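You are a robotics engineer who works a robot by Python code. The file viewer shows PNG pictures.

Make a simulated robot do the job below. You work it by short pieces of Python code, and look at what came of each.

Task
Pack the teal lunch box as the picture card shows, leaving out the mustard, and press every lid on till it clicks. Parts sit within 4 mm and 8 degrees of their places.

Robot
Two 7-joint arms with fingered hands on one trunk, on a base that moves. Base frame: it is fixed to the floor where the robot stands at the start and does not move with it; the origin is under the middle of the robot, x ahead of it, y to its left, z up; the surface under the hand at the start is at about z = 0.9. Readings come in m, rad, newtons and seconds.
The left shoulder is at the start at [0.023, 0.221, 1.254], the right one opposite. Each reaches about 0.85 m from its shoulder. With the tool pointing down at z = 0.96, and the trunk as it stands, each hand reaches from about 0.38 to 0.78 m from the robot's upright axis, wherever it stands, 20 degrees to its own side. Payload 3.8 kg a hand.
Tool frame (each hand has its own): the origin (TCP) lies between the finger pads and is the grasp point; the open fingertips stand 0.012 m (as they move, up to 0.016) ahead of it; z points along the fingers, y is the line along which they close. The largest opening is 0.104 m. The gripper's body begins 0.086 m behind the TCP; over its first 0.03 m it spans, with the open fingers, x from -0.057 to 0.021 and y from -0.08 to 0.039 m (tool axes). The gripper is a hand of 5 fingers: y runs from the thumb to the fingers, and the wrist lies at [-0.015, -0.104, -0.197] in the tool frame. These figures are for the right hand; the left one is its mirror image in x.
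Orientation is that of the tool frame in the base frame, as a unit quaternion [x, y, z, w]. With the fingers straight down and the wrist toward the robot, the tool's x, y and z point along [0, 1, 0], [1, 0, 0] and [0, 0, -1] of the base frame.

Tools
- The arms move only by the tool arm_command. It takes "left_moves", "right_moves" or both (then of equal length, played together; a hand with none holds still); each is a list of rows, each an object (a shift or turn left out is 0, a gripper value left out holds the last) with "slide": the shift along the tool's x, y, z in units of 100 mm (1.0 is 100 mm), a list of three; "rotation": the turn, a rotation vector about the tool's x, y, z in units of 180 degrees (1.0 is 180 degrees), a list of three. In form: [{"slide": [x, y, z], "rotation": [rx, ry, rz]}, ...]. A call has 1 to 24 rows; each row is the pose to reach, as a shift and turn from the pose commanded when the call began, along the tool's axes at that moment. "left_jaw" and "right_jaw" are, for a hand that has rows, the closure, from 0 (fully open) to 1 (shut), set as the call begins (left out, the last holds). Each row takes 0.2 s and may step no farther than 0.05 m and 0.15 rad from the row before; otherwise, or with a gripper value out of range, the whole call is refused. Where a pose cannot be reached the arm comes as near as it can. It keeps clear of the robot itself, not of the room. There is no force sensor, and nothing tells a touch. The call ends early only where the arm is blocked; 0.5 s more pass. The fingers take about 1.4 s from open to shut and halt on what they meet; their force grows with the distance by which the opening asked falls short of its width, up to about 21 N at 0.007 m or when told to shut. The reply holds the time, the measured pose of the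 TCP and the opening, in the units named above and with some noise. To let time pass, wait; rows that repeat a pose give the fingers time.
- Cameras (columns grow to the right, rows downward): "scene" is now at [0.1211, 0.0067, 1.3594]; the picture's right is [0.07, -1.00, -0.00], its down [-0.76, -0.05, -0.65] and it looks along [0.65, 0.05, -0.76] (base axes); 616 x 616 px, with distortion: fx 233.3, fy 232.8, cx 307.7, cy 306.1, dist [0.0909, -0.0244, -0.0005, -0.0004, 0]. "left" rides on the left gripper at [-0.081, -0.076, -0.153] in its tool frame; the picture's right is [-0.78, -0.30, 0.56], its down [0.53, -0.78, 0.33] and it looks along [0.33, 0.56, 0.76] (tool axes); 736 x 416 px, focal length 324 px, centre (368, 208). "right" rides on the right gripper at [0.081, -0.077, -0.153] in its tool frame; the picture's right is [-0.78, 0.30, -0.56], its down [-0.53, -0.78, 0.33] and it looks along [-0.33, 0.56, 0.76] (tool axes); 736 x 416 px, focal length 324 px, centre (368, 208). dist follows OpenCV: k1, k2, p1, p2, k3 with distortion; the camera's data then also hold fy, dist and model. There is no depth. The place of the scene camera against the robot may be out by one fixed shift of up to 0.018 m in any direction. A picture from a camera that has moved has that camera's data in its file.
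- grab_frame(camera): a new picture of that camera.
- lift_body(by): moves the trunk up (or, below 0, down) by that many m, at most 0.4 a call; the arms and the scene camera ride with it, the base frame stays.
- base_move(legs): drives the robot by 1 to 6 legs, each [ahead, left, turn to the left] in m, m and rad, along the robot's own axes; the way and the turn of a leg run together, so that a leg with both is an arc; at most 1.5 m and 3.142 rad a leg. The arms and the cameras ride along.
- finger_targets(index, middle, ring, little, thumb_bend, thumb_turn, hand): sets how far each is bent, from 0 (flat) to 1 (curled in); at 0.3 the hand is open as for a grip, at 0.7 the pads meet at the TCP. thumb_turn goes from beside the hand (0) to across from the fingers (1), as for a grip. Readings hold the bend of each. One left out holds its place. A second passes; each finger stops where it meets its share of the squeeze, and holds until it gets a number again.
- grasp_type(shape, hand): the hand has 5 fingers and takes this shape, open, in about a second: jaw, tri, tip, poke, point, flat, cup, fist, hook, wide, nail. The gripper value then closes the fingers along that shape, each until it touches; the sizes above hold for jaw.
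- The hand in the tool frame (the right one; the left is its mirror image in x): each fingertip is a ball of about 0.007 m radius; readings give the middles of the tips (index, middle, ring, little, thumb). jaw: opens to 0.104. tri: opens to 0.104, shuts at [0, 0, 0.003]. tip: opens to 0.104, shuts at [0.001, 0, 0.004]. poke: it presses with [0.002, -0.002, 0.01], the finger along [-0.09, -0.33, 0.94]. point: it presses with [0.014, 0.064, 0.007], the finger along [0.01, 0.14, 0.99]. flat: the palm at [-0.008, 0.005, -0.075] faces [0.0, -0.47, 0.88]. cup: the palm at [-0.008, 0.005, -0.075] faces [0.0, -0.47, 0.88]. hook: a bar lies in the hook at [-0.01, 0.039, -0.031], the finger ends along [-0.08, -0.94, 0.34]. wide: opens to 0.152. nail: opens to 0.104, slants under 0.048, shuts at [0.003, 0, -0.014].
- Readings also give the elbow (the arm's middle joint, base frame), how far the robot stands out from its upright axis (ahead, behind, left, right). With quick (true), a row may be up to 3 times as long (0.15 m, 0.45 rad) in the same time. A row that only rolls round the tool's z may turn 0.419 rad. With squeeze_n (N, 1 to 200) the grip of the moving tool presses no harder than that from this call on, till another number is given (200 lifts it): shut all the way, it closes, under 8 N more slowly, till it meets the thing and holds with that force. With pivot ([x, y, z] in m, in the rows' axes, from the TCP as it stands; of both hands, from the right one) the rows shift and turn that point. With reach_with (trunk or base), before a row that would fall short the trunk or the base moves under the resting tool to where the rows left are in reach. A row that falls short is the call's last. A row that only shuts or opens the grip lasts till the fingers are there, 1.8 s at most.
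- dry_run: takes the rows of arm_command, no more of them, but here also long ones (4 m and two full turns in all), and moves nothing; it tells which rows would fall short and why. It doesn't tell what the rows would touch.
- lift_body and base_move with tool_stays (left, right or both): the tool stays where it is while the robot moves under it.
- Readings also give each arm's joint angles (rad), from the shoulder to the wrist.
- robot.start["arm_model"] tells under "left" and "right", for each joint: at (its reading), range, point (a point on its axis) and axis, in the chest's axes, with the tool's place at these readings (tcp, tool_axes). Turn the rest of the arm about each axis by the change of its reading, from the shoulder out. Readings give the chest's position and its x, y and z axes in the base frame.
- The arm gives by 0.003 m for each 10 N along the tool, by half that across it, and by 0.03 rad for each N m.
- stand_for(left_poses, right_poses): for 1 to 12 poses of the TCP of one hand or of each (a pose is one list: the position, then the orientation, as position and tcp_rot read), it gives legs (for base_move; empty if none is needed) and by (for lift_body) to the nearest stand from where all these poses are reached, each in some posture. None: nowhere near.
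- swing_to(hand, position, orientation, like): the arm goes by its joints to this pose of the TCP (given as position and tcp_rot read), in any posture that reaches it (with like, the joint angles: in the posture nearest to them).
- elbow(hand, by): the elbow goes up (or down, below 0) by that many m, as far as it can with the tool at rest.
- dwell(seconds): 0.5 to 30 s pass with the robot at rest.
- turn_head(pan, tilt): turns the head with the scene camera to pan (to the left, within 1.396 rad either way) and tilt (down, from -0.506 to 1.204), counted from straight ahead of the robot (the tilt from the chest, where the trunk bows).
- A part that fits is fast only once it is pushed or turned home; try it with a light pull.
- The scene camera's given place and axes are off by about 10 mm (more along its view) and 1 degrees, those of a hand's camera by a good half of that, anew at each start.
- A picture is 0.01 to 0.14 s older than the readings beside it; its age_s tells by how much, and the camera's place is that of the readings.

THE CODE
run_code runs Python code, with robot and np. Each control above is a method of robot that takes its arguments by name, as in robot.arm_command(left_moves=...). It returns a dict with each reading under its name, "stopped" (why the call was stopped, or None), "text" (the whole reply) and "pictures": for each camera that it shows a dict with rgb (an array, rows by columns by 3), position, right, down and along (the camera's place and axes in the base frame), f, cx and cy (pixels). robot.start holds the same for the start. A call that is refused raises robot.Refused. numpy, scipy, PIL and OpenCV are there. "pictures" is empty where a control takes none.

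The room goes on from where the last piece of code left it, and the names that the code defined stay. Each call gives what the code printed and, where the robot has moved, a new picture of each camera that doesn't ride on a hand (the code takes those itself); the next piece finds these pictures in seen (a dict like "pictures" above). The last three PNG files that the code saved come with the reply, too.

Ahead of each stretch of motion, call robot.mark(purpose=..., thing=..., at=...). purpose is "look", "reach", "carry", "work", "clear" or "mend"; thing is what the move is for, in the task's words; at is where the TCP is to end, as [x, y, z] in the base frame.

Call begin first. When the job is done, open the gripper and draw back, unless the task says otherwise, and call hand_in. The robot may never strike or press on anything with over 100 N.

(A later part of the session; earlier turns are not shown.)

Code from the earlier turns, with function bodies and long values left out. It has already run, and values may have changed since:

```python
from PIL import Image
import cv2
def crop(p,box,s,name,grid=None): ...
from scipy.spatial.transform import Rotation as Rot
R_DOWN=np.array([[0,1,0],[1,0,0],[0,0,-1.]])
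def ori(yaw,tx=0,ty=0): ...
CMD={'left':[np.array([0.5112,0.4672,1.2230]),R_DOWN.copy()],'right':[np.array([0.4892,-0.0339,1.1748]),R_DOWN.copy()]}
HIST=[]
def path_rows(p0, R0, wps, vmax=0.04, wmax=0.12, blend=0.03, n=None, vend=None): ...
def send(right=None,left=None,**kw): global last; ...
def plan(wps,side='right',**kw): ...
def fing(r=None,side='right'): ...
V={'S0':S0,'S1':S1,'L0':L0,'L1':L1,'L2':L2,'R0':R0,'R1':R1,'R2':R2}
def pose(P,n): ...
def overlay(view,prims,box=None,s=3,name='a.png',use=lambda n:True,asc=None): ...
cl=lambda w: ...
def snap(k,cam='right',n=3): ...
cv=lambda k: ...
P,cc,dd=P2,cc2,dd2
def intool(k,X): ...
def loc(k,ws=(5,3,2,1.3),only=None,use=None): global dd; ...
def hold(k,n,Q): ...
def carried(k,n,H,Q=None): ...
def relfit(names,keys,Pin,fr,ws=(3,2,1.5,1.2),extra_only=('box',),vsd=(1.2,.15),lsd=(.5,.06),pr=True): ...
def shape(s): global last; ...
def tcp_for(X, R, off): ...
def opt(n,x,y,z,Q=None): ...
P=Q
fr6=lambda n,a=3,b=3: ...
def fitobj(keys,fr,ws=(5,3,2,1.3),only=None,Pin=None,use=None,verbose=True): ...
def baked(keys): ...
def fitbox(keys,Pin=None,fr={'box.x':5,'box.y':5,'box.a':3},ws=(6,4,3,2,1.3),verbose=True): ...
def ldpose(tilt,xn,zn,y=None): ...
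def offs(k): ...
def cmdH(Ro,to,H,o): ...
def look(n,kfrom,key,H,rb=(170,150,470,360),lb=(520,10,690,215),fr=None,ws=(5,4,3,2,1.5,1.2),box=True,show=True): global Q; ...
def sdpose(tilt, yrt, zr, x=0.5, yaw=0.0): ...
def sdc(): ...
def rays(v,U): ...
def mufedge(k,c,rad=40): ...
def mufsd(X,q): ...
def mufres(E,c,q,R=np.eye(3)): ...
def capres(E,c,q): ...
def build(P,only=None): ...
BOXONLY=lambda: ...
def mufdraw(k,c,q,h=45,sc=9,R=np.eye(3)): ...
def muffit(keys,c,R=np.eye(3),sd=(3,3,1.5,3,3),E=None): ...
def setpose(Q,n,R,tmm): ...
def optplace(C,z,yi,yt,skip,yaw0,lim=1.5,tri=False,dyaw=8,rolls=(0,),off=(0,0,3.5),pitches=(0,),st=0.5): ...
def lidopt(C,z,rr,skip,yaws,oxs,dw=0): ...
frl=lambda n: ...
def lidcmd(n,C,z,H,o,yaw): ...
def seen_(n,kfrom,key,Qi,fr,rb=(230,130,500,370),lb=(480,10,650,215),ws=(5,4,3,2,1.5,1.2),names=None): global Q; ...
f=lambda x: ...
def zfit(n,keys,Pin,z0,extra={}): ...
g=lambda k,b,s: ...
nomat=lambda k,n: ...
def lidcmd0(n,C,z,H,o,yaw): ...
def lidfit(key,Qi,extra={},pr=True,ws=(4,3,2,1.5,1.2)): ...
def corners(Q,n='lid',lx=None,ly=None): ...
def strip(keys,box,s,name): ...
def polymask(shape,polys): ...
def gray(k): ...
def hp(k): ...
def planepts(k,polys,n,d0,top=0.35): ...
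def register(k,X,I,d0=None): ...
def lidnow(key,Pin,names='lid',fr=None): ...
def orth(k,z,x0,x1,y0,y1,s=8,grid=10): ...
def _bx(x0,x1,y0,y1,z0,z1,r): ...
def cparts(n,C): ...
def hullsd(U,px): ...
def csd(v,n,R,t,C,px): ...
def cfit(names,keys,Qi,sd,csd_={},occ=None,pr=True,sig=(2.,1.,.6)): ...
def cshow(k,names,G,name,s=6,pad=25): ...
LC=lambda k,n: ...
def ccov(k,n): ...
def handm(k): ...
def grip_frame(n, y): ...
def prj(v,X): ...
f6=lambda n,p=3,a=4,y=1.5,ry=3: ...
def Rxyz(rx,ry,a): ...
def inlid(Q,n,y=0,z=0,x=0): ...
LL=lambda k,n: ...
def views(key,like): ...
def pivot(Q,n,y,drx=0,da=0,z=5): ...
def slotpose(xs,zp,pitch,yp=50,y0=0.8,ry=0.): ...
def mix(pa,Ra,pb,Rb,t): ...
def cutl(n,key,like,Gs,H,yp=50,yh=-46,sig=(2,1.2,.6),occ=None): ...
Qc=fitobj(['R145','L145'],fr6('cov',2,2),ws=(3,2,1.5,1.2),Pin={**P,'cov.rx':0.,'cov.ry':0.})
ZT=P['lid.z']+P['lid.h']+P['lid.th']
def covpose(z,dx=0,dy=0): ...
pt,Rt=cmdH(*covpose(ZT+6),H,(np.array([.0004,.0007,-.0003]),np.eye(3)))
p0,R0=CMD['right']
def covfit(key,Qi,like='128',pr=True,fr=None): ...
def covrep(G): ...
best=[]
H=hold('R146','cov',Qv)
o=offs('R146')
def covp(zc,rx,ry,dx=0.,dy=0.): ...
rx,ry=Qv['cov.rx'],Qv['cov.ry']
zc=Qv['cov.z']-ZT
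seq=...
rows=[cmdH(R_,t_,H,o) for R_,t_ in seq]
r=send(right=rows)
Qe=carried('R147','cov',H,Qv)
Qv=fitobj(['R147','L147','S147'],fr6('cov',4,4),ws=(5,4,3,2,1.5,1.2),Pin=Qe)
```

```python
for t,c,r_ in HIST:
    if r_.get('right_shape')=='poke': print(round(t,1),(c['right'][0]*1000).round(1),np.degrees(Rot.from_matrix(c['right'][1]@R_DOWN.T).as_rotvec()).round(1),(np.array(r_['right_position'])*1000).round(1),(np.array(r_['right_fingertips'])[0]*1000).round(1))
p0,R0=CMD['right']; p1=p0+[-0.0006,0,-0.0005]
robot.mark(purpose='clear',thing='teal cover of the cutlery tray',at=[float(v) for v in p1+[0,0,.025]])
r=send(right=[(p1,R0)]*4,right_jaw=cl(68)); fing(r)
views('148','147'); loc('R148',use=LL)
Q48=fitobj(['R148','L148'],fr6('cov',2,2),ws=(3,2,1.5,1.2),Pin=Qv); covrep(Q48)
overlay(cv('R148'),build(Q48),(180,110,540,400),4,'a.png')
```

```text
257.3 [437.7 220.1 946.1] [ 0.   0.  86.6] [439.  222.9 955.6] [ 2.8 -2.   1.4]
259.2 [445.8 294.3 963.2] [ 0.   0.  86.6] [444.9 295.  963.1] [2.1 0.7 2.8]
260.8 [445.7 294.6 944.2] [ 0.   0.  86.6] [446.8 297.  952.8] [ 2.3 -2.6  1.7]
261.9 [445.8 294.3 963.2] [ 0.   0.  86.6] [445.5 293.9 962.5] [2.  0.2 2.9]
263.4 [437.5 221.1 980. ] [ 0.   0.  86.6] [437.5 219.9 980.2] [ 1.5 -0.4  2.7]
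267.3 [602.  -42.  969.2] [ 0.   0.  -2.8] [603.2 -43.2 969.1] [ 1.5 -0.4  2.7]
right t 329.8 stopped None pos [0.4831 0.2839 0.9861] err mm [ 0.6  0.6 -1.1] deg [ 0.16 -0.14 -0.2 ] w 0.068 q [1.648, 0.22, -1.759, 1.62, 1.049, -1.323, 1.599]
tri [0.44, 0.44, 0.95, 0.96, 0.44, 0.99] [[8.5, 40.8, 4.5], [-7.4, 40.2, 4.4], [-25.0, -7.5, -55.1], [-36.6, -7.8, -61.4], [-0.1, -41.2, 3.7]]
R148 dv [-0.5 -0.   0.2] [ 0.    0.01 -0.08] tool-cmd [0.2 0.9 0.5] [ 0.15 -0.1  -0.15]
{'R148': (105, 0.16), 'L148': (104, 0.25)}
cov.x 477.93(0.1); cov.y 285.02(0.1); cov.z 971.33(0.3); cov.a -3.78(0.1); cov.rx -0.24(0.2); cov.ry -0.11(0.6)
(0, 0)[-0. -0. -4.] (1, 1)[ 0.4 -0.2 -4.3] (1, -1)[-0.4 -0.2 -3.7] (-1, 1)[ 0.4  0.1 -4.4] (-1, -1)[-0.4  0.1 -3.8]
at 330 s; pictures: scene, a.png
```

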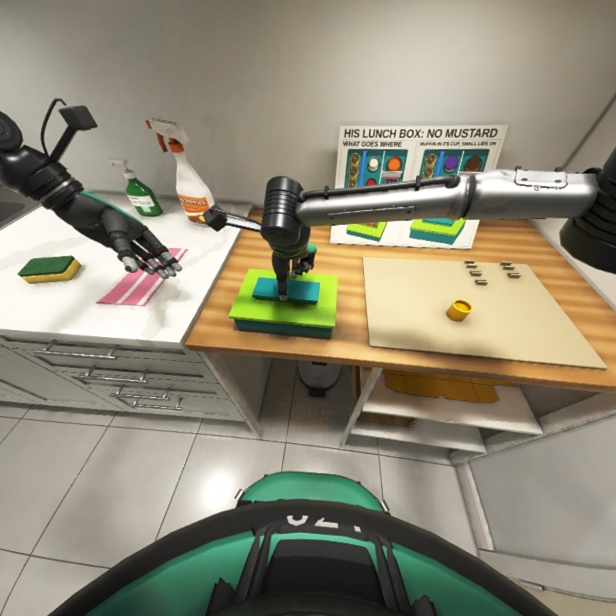

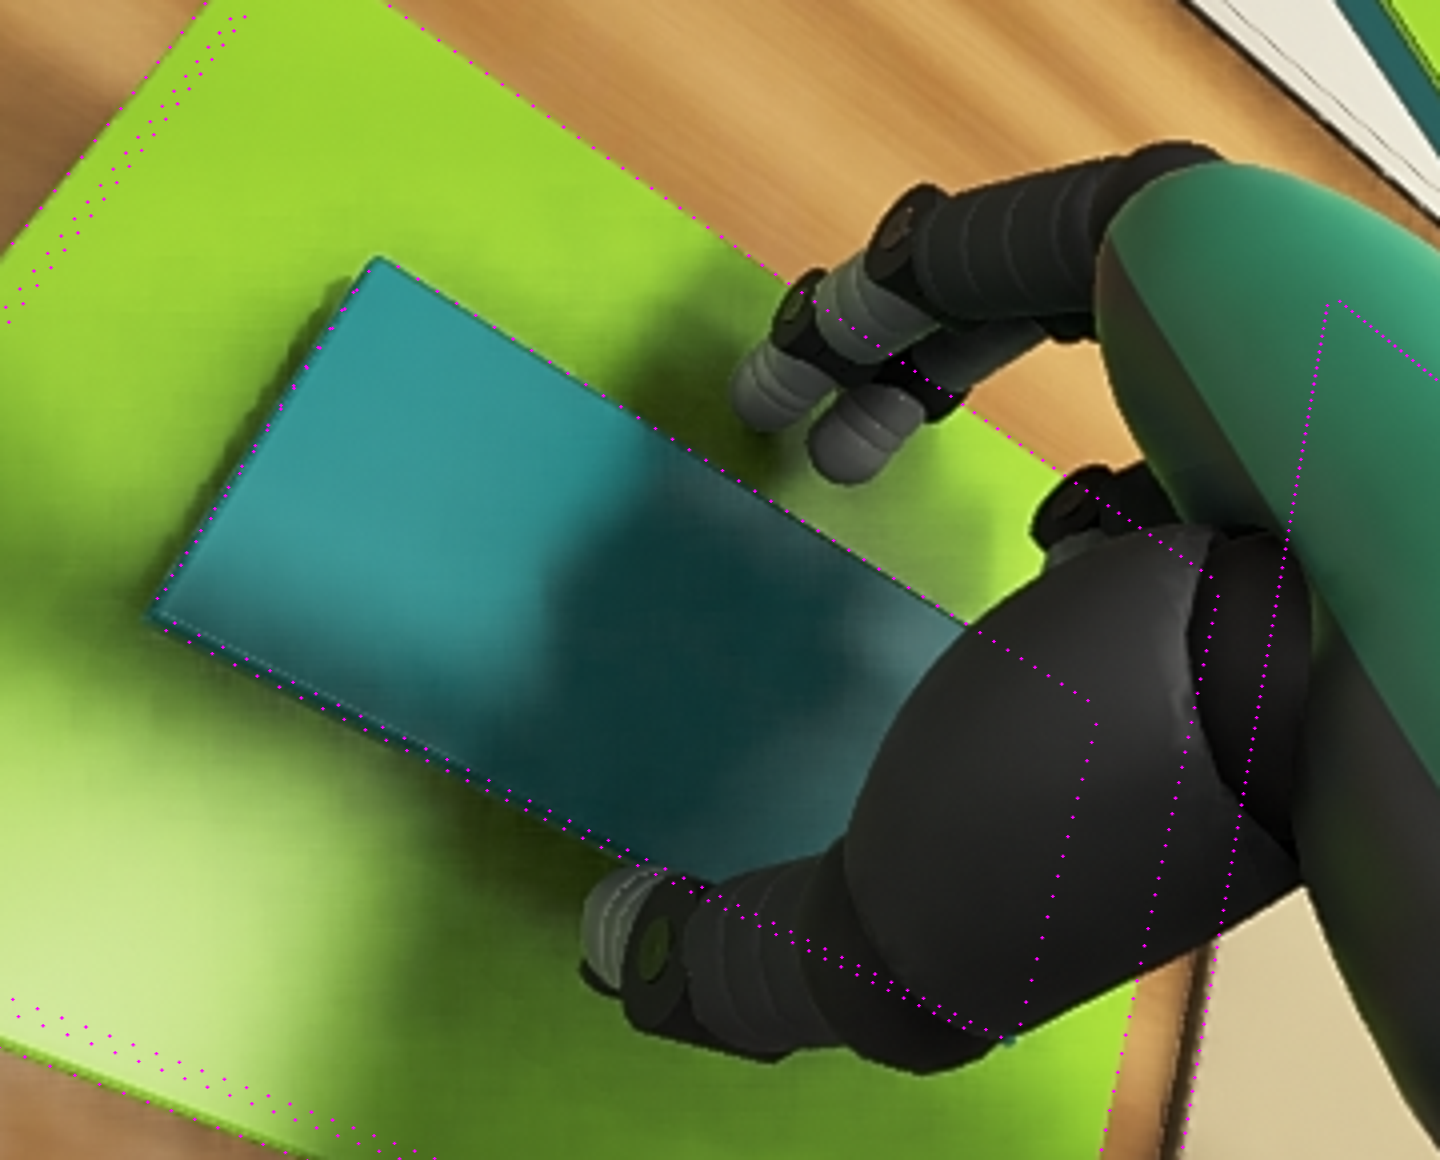

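```python
Rp=ori(P['lid.a']); Xt=opt('cov',0,0,P['cov.h'],Q48)*1000; print(Xt)
pc_=tcp_for(Xt,Rp,(2,-1,10))-np.array([.0004,.0012,0])
p0,R0=CMD['right']
robot.mark(purpose='reach',thing='teal cover of the cutlery tray',at=[float(v) for v in pc_])
r=send(right=plan([(p0+[-0.001,0,0.014],R0),(pc_+[0,0,0.02],Rp)],n=4,blend=0.008))
shape('poke')
views('149','146'); loc('R149',use=LL)
Q49=fitobj(['R149','L149'],fr6('cov',2,2),ws=(3,2,1.5,1.2),Pin=Q48); covrep(Q49); print(intool('R149',Xt))
overlay(cv('R149'),build(Q49),(180,110,540,400),4,'a.png'); overlay(cv('L149'),build(Q49),(480,70,700,210),6,'b.png')
```

```text
[477.916  285.0607 980.4403]
right t 330.9 stopped None pos [0.4792 0.2836 1.0103] err mm [ 0.8  1.8 -0.1] deg [-0.08 -0.08 -0.02] w 0.068 q [1.723, 0.206, -1.792, 1.705, 0.988, -1.384, 1.676]
poke [0.66, 0.9, 0.92, 0.91, 1.0, 0.94] [[0.7, 5.7, 4.8], [-8.9, -4.6, -41.6], [-25.1, -7.1, -49.7], [-37.8, -8.5, -53.8], [10.9, -0.1, -37.6]]
R149 dv [ 0.  -0.8 -0.3] [ 0.    0.04 -0.06] tool-cmd [ 0.3  0.7 -0.4] [-0.04  0.05 -0.08]
{'R149': (125, 0.34), 'L149': (106, 0.26)}
cov.x 477.66(0.2); cov.y 284.76(0.2); cov.z 972.12(0.5); cov.a -3.85(0.2); cov.rx -1.03(0.5); cov.ry 0.06(0.6)
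(0, 0)[-0.3 -0.3 -3.2] (1, 1)[ 0.2 -0.5 -4.5] (1, -1)[-0.8 -0.5 -2. ] (-1, 1)[ 0.2 -0.1 -4.5] (-1, -1)[-0.8 -0.1 -1.9]
[ 2.5154 -0.9463 29.5985]
at 333 s; pictures: scene, a.png, b.png
```

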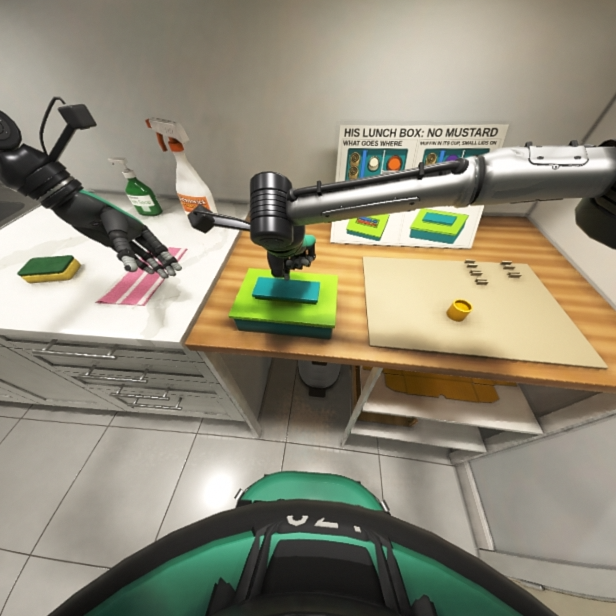

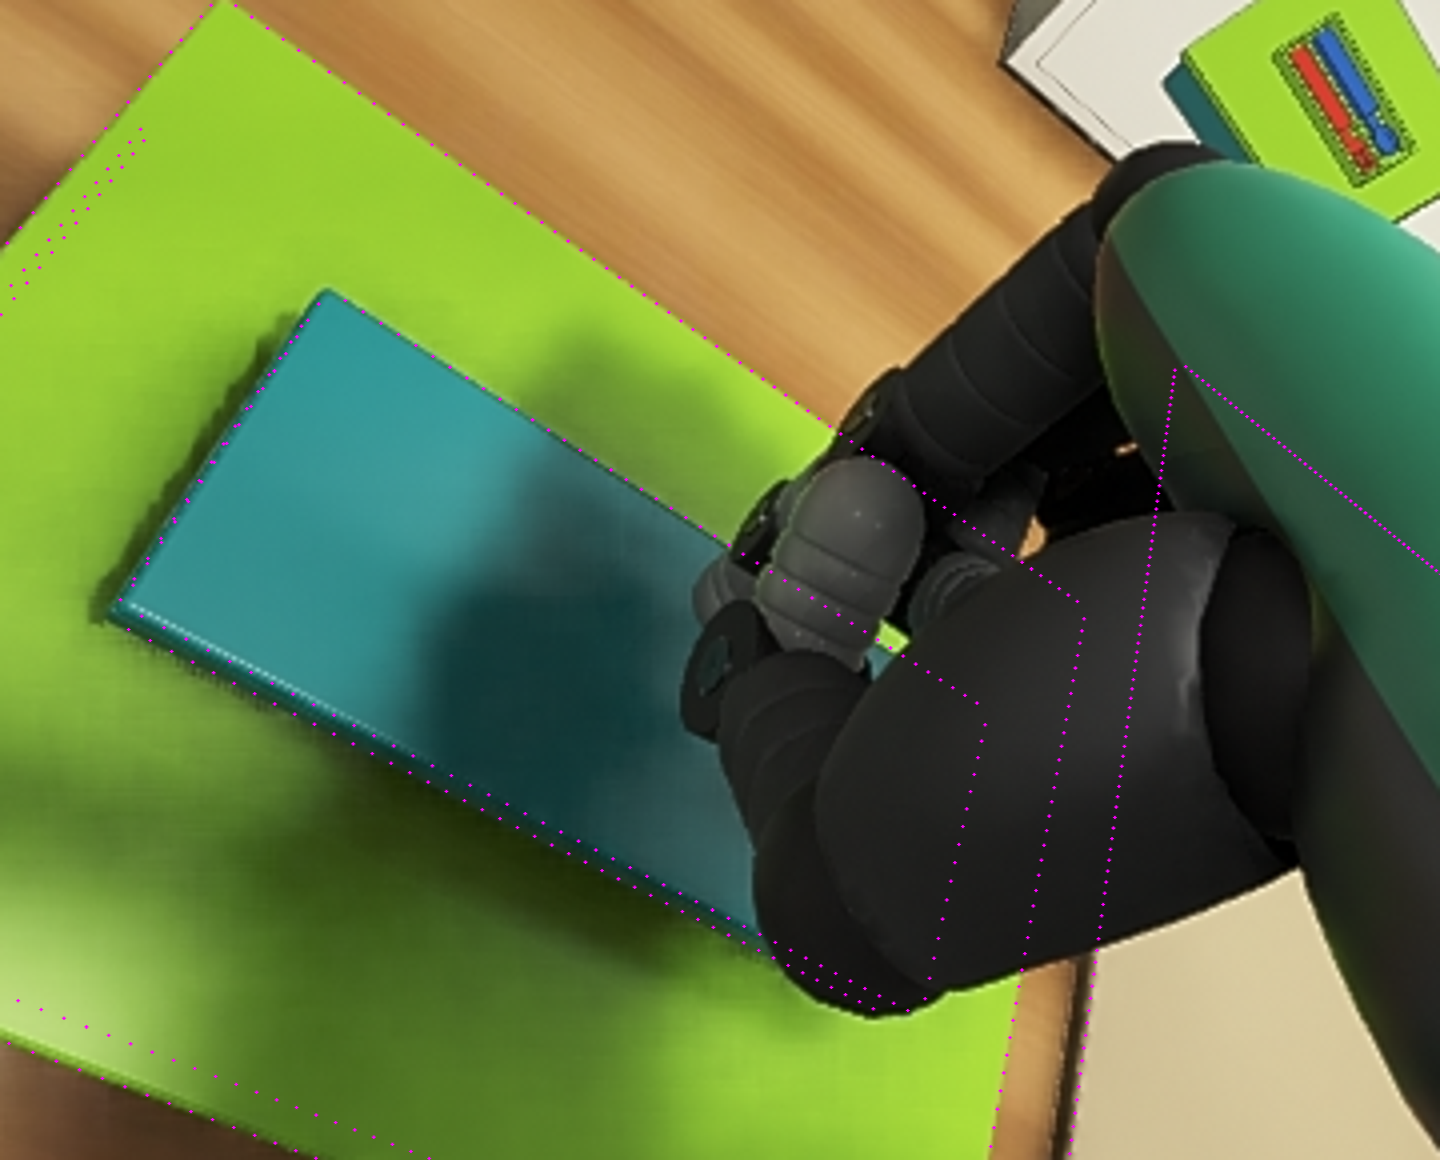

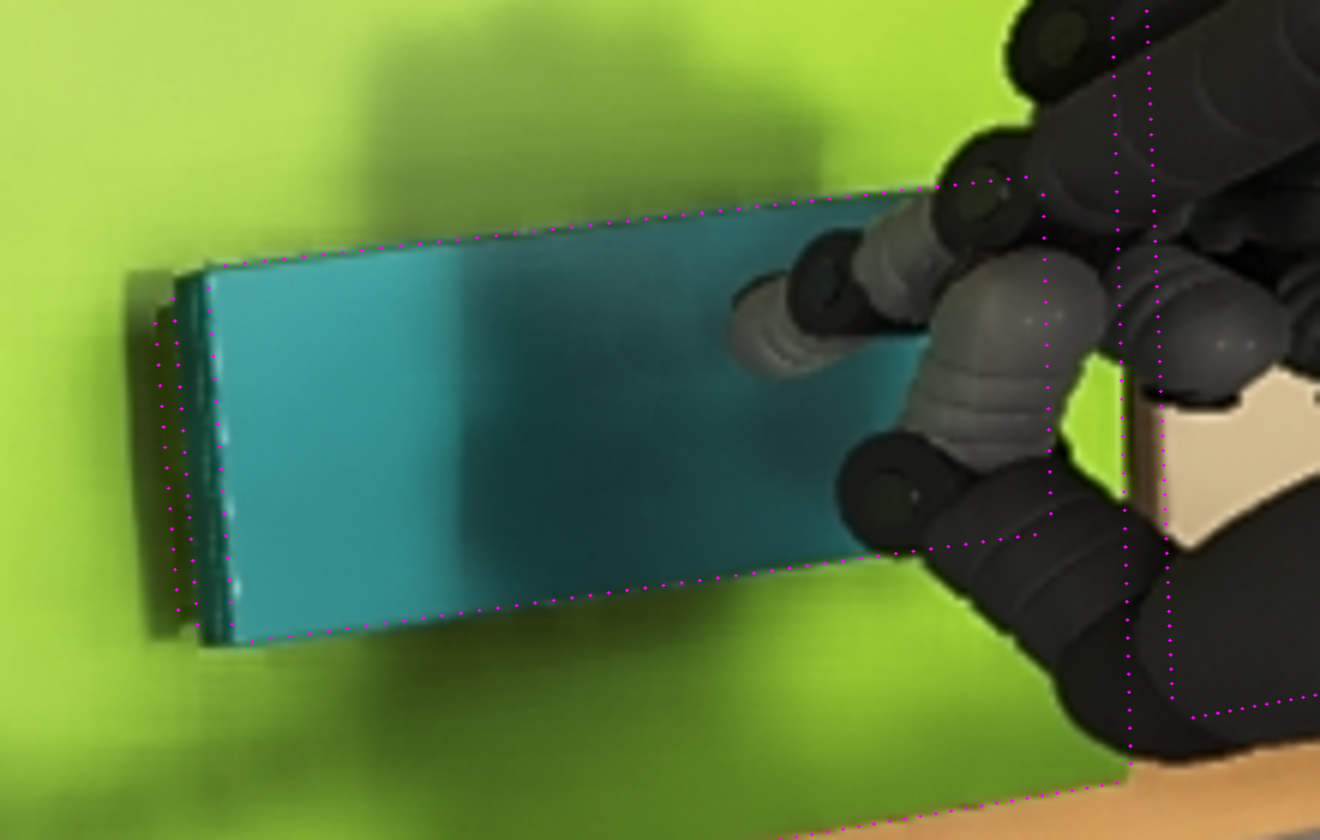

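```python
snap('S149','scene'); loc('S149',use=lambda k,n:n.split('/')[0] in ('lid','mat'))
frz={'cov.x':2,'cov.y':2,'cov.z':2,'cov.a':1,'cov.rx':.3,'cov.ry':.3}
def covfull(key,Qi):
    views(key,'149'); snap('S'+key,'scene'); dd['S'+key]=dd['S149'].copy()
    for c in 'RLS': loc(c+key,use=LL,ws=(4,3,2,1.3))
    G=fitobj([c+key for c in 'RLS'],frz,ws=(3,2,1.5,1.2),Pin={**Qi,'cov.rx':0.,'cov.ry':0.}); covrep(G); return G
Q50=covfull('150',Q48)
robot.mark(purpose='work',thing='teal cover of the cutlery tray',at=[float(v) for v in pc_-[0,0,.0012]])
r=send(right=[(pc_+[0,0,d/1000],Rp) for d in (15,8,2.5,-2,-7,-11.5,-14.5)]); fing(r)
Q51=covfull('151',Q50)
strip(['L150','L151'],(495,100,545,190),12,'b.png'); crop(V['R151'],(180,110,540,400),4,'a.png')
```

```text
S149 dv [ 0.2 -0.2 -0.7] [ 0.08  0.09 -0.04] tool-cmd  
R150 dv [ 0.  -0.8 -0.3] [ 0.01  0.04 -0.07] tool-cmd [ 0.3  0.7 -0.4] [-0.04  0.05 -0.07]
L150 dv [0.3 0.2 1. ] [ 0.01 -0.05  0.01] tool-cmd [ 0.8 -2.9  1. ] [-0.06  0.06  0.1 ]
S150 dv [ 0.2 -0.6 -0.1] [ 0.03  0.08 -0.02] tool-cmd  
{'R150': (125, 0.36), 'L150': (102, 0.32), 'S150': (119, 0.19)}
cov.x 477.75(0.1); cov.y 285.04(0.1); cov.z 971.31(0.3); cov.a -3.66(0.2); cov.rx 0.05(0.2); cov.ry -0.05(0.3)
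(0, 0)[-0.2 -0.  -4. ] (1, 1)[ 0.  -0.1 -4. ] (1, -1)[-0.5 -0.1 -4.1] (-1, 1)[ 0.   0.1 -4. ] (-1, -1)[-0.5  0.1 -4.1]
right t 334.4 stopped None pos [0.4827 0.2791 0.9901] err mm [ 4.3 -2.7 14.2] deg [ 0.46 -0.99 -0.26] w 0.0 q [1.679, 0.204, -1.815, 1.688, 0.927, -1.358, 1.698]
poke [0.72, 0.93, 0.95, 0.96, 1.0, 1.0] [[2.7, -3.1, 2.4], [-9.4, -4.2, -47.1], [-25.0, -7.2, -55.1], [-36.8, -9.3, -62.6], [6.7, -2.9, -40.4]]
R151 dv [-0.3 -0.9 -0.5] [-0.01  0.02 -0.08] tool-cmd [ 4.3 -1.  13.8] [ 0.41 -0.96 -0.34]
L151 dv [-0.5 -0.5  1.4] [-0.03  0.06  0.05] tool-cmd [-0.2 -3.9  1.4] [-0.16  0.11  0.07]
S151 dv [ 0.2 -0.6 -0.2] [ 0.02  0.08 -0.01] tool-cmd  
{'R151': (106, 0.31), 'L151': (102, 0.27), 'S151': (105, 0.16)}
cov.x 477.99(0.2); cov.y 284.86(0.1); cov.z 970.29(0.3); cov.a -3.77(0.2); cov.rx -0.05(0.2); cov.ry -0.01(0.3)
(0, 0)[ 0.  -0.2 -5.1] (1, 1)[ 0.4 -0.3 -5.1] (1, -1)[-0.4 -0.3 -5. ] (-1, 1)[ 0.4 -0.  -5.1] (-1, -1)[-0.4 -0.  -5. ]
at 334 s; pictures: scene, b.png, a.png
```

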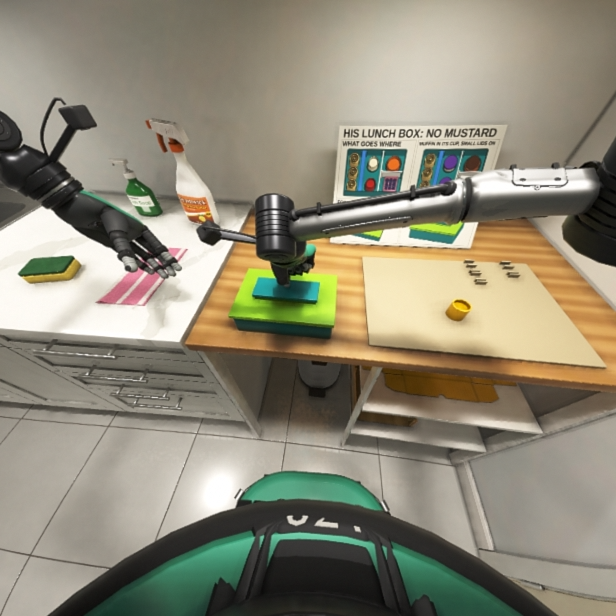

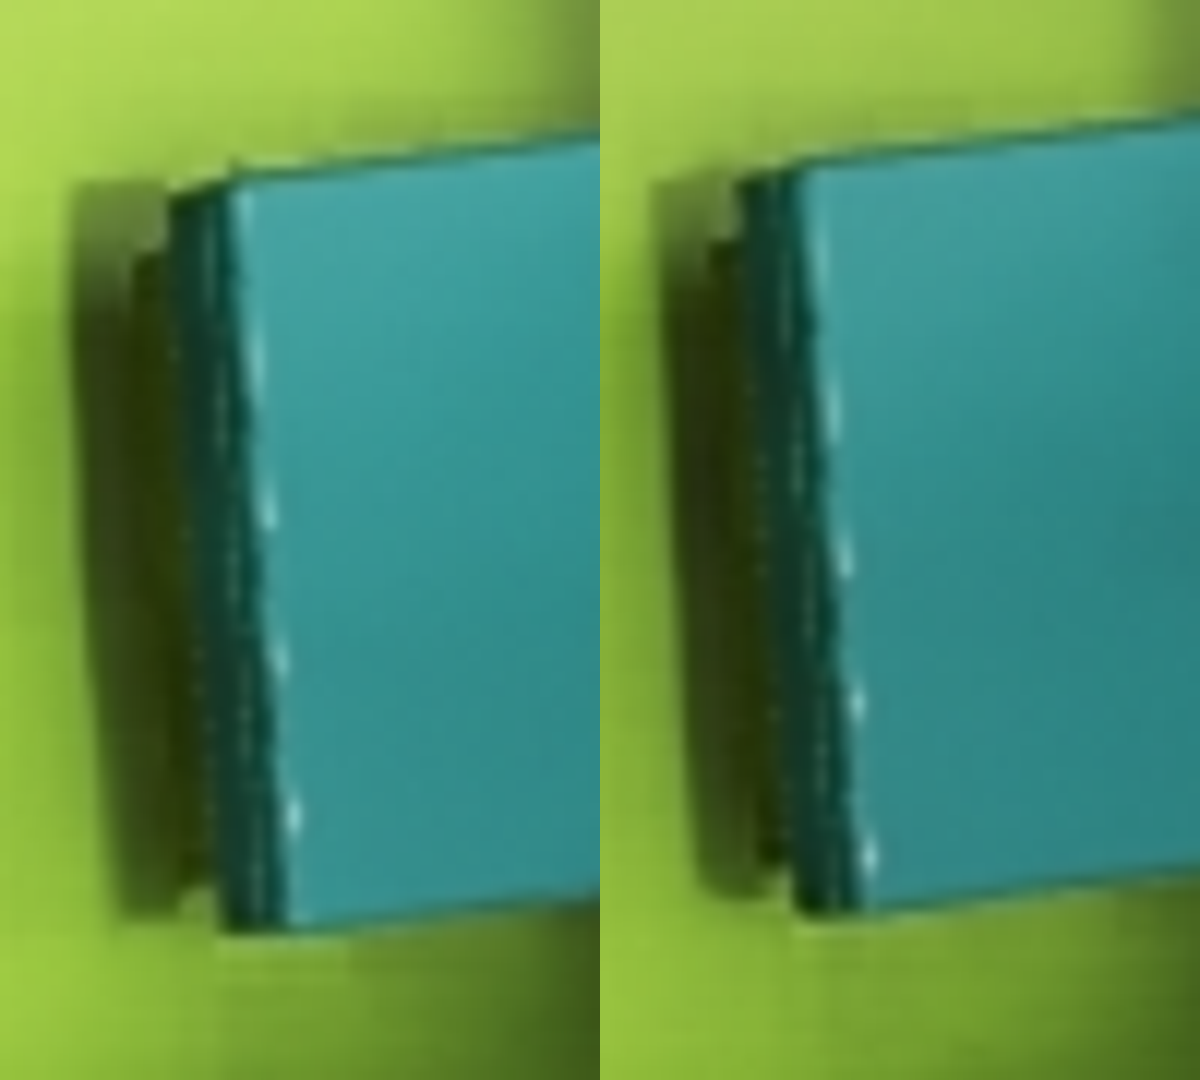

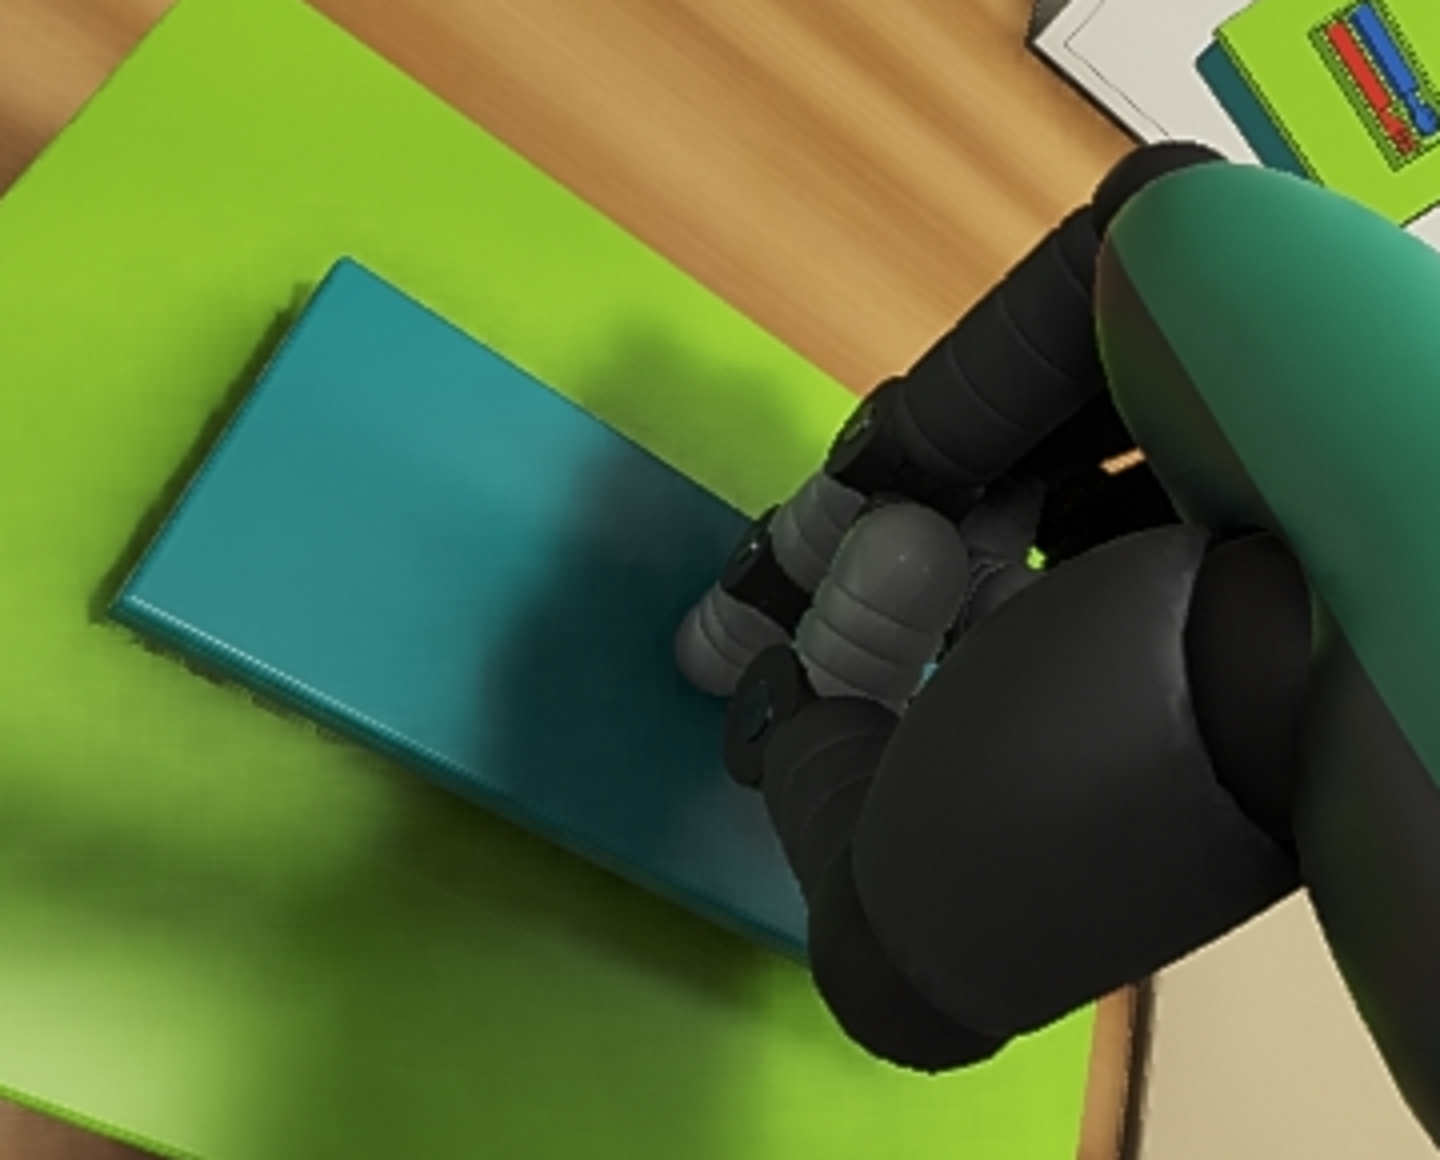

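```python
robot.mark(purpose='clear',thing='teal cover of the cutlery tray',at=[float(v) for v in pc_+[0,0,.02]])
r=send(right=[(pc_+[0,0,d/1000],Rp) for d in (-10,-3,6,15,20)]); fing(r)
Q52=covfull('152',Q51)
strip(['L150','L152'],(495,100,545,190),12,'b.png'); strip(['R150','R152'],(195,170,285,290),8,'a.png')
def imdiff(k1,k2,box,s,name):
    a=V[k1]['rgb'].astype(float); b=V[k2]['rgb'].astype(float); b*=a[box[1]:box[3],box[0]:box[2]].mean((0,1))/b[box[1]:box[3],box[0]:box[2]].mean((0,1))
    Image.fromarray(np.clip(128+2*(b-a),0,255).astype(np.uint8)).crop(box).resize(((box[2]-box[0])*s,(box[3]-box[1])*s),Image.BICUBIC).save(name)
imdiff('L150','L152',(420,40,700,250),5,'c.png')
```

```text
right t 335.9 stopped None pos [0.4793 0.2819 1.0108] err mm [0.9 0.1 0.4] deg [ 0.08  0.08 -0.1 ] w 0.0 q [1.721, 0.208, -1.789, 1.703, 0.99, -1.388, 1.672]
poke [0.71, 0.93, 0.95, 0.96, 1.0, 1.0] [[1.8, 0.4, 3.0], [-9.4, -4.2, -47.1], [-25.0, -7.2, -55.1], [-36.8, -9.3, -62.6], [6.7, -2.9, -40.4]]
R152 dv [-0.1 -1.2 -0.2] [-0.    0.05 -0.09] tool-cmd [0.7 1.  0.1] [-0.03  0.1  -0.08]
L152 dv [0.3 0.5 1.4] [ 0.02 -0.03  0.01] tool-cmd [ 0.9 -2.8  1.3] [-0.08  0.05  0.11]
S152 dv [ 0.1 -0.7 -0.2] [ 0.03  0.09 -0.01] tool-cmd  
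{'R152': (126, 0.32), 'L152': (102, 0.35), 'S152': (122, 0.18)}
cov.x 478.06(0.1); cov.y 284.83(0.2); cov.z 970.23(0.3); cov.a -3.74(0.1); cov.rx 0.03(0.2); cov.ry -0.01(0.3)
(0, 0)[ 0.1 -0.2 -5.1] (1, 1)[ 0.5 -0.3 -5.1] (1, -1)[-0.2 -0.3 -5.2] (-1, 1)[ 0.5 -0.1 -5.1] (-1, -1)[-0.2 -0.1 -5.2]
at 336 s; pictures: scene, b.png, a.png, c.png
```

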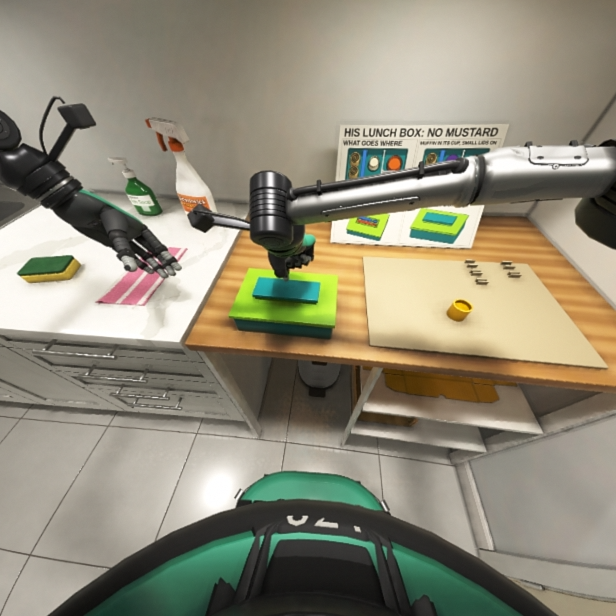

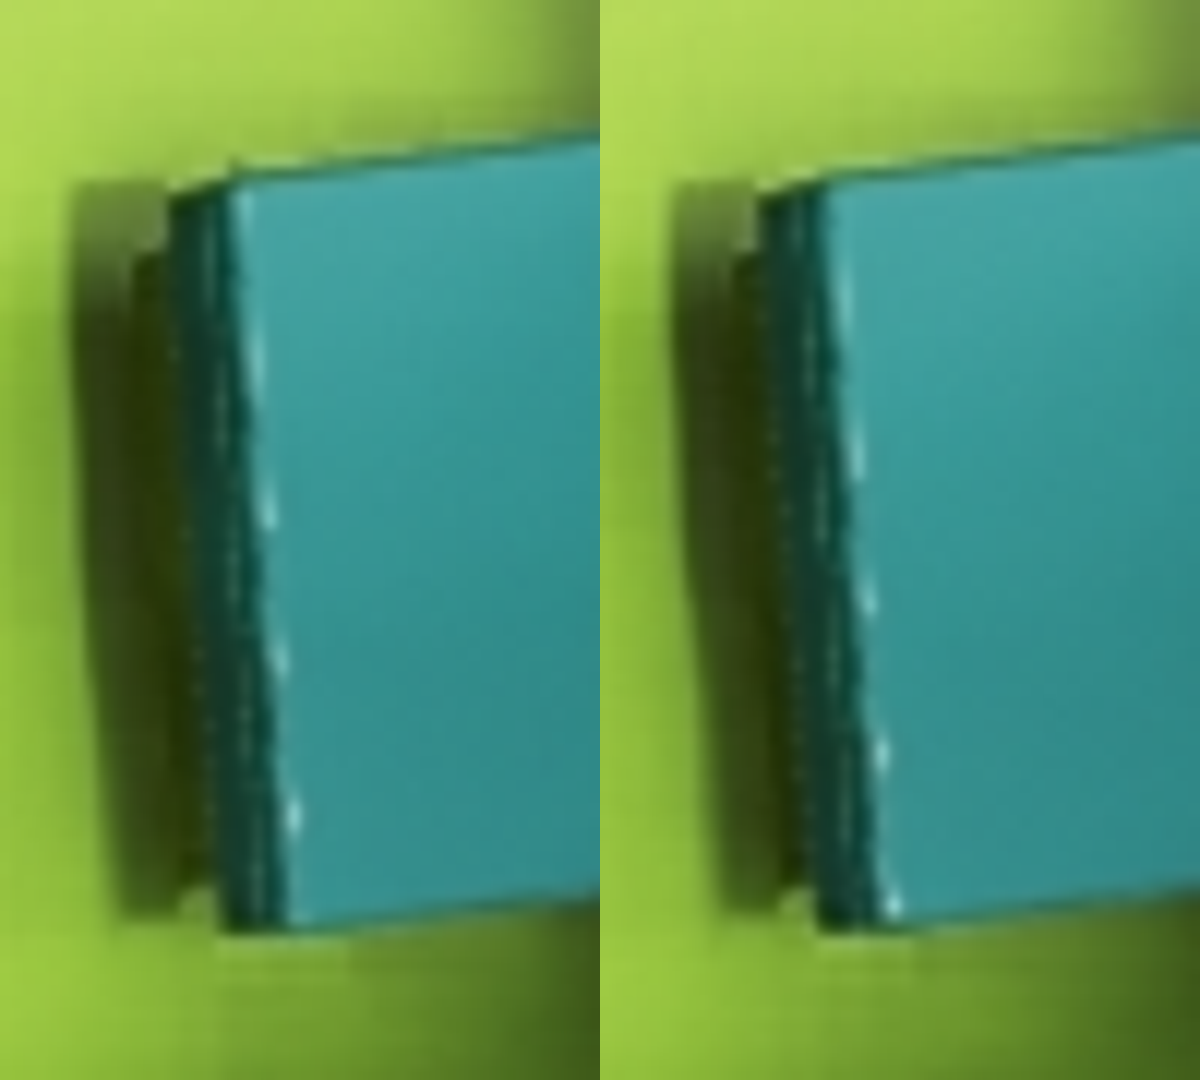

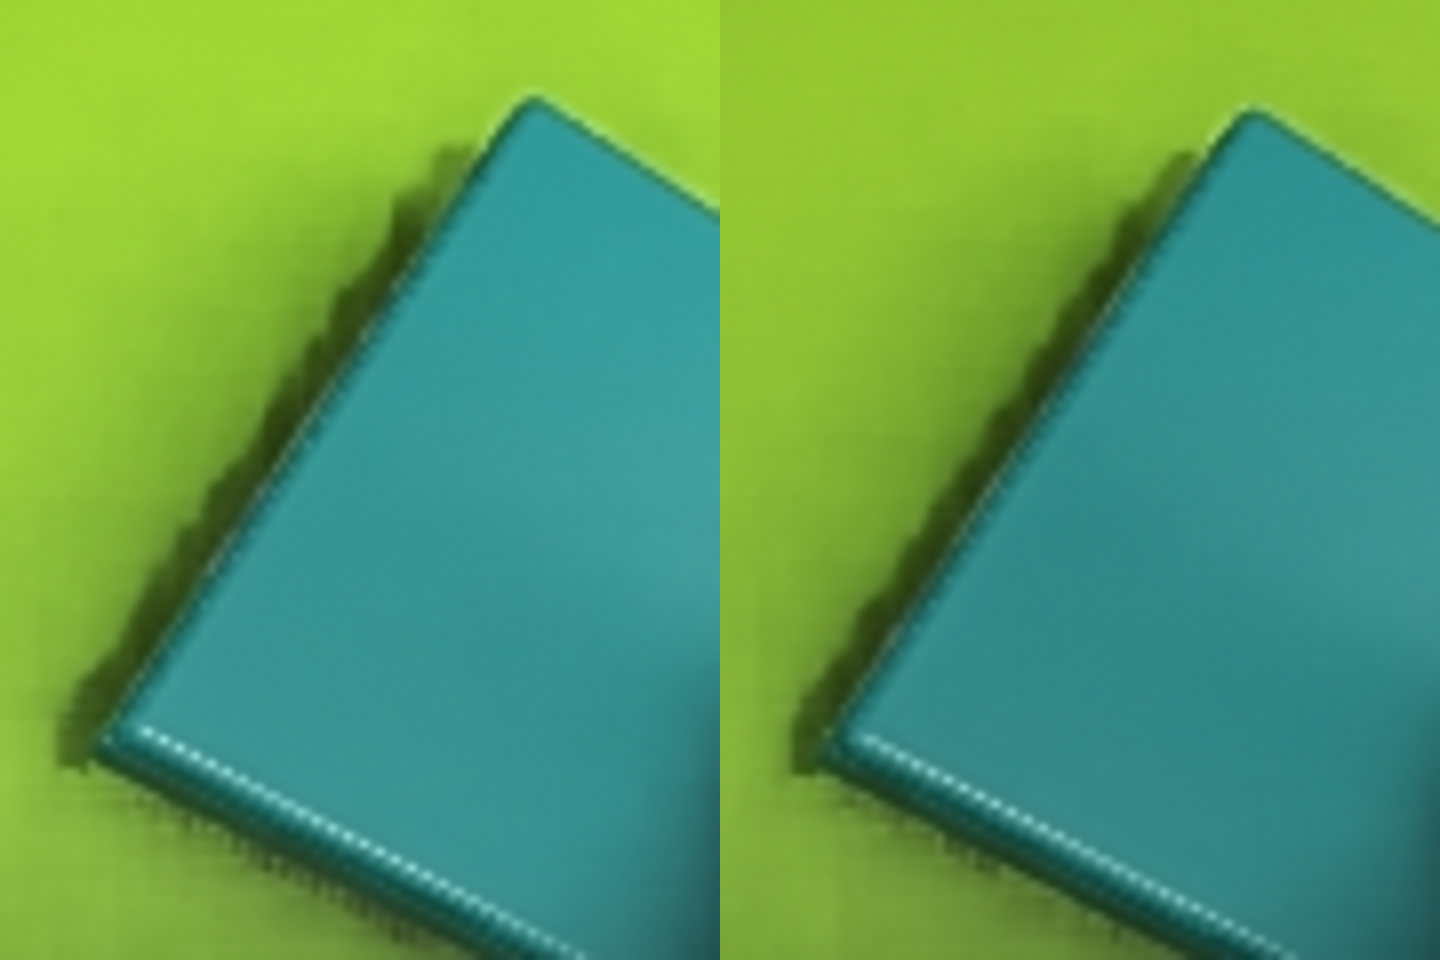

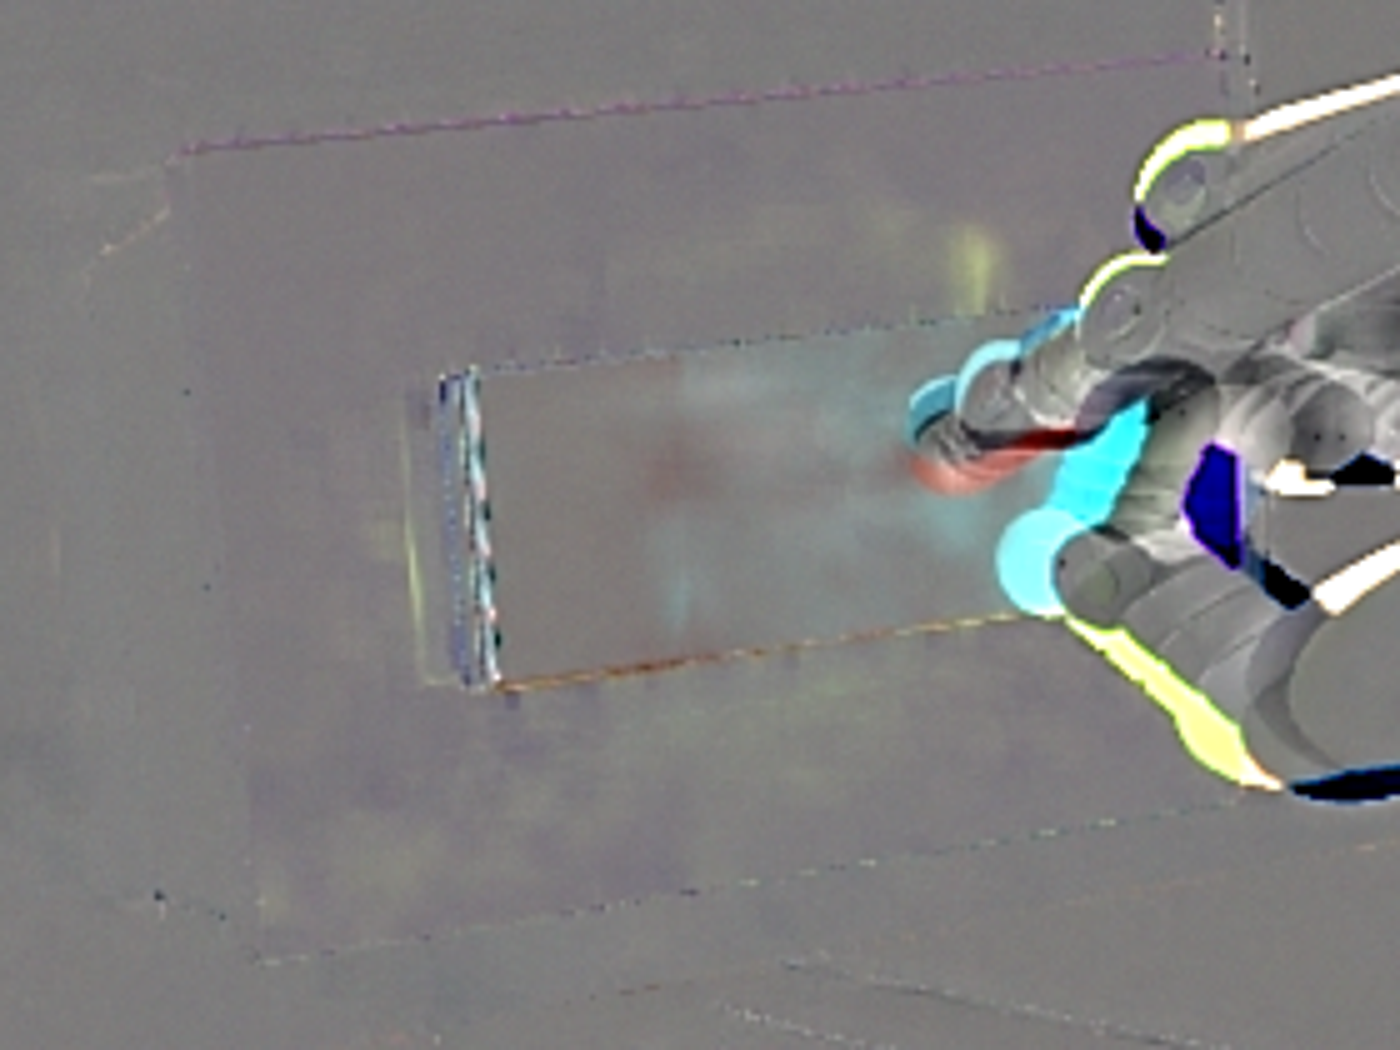

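```python
ks=[k for k in V if k[0]=='L' and k[1:].isdigit() and 100<=int(k[1:])<=117]
for k in ks: print(k,V[k].get('time',V[k].get('t')),(V['R'+k[1:]]['cmd'][0]*1000).round(0) if 'R'+k[1:] in V else None)
ims=[]
for k in ks[-9:]:
    im=np.array(Image.fromarray(V[k]['rgb']).crop((500,70,670,220)).resize((510,450),Image.BICUBIC)); cv2.putText(im,k,(5,25),0,.8,(255,255,0),2); ims.append(im)
Image.fromarray(np.concatenate([np.concatenate(ims[i:i+3],1) for i in (0,3,6)],0)).save('a.png')
```

```text
L100 None [443. 295. 968.]
L105 None [436. 220. 977.]
L106 None [437. 220. 971.]
L107 None [436. 220. 970.]
L108 None [437. 219. 971.]
L109 None [437. 219. 971.]
L110 None [438. 221. 979.]
L111 None [438. 220. 946.]
L112 None [446. 294. 963.]
L113 None [446. 295. 944.]
L114 None [446. 294. 963.]
L115 None [438. 221. 980.]
L116 None [602. -42. 969.]
at 336 s; pictures: a.png
```

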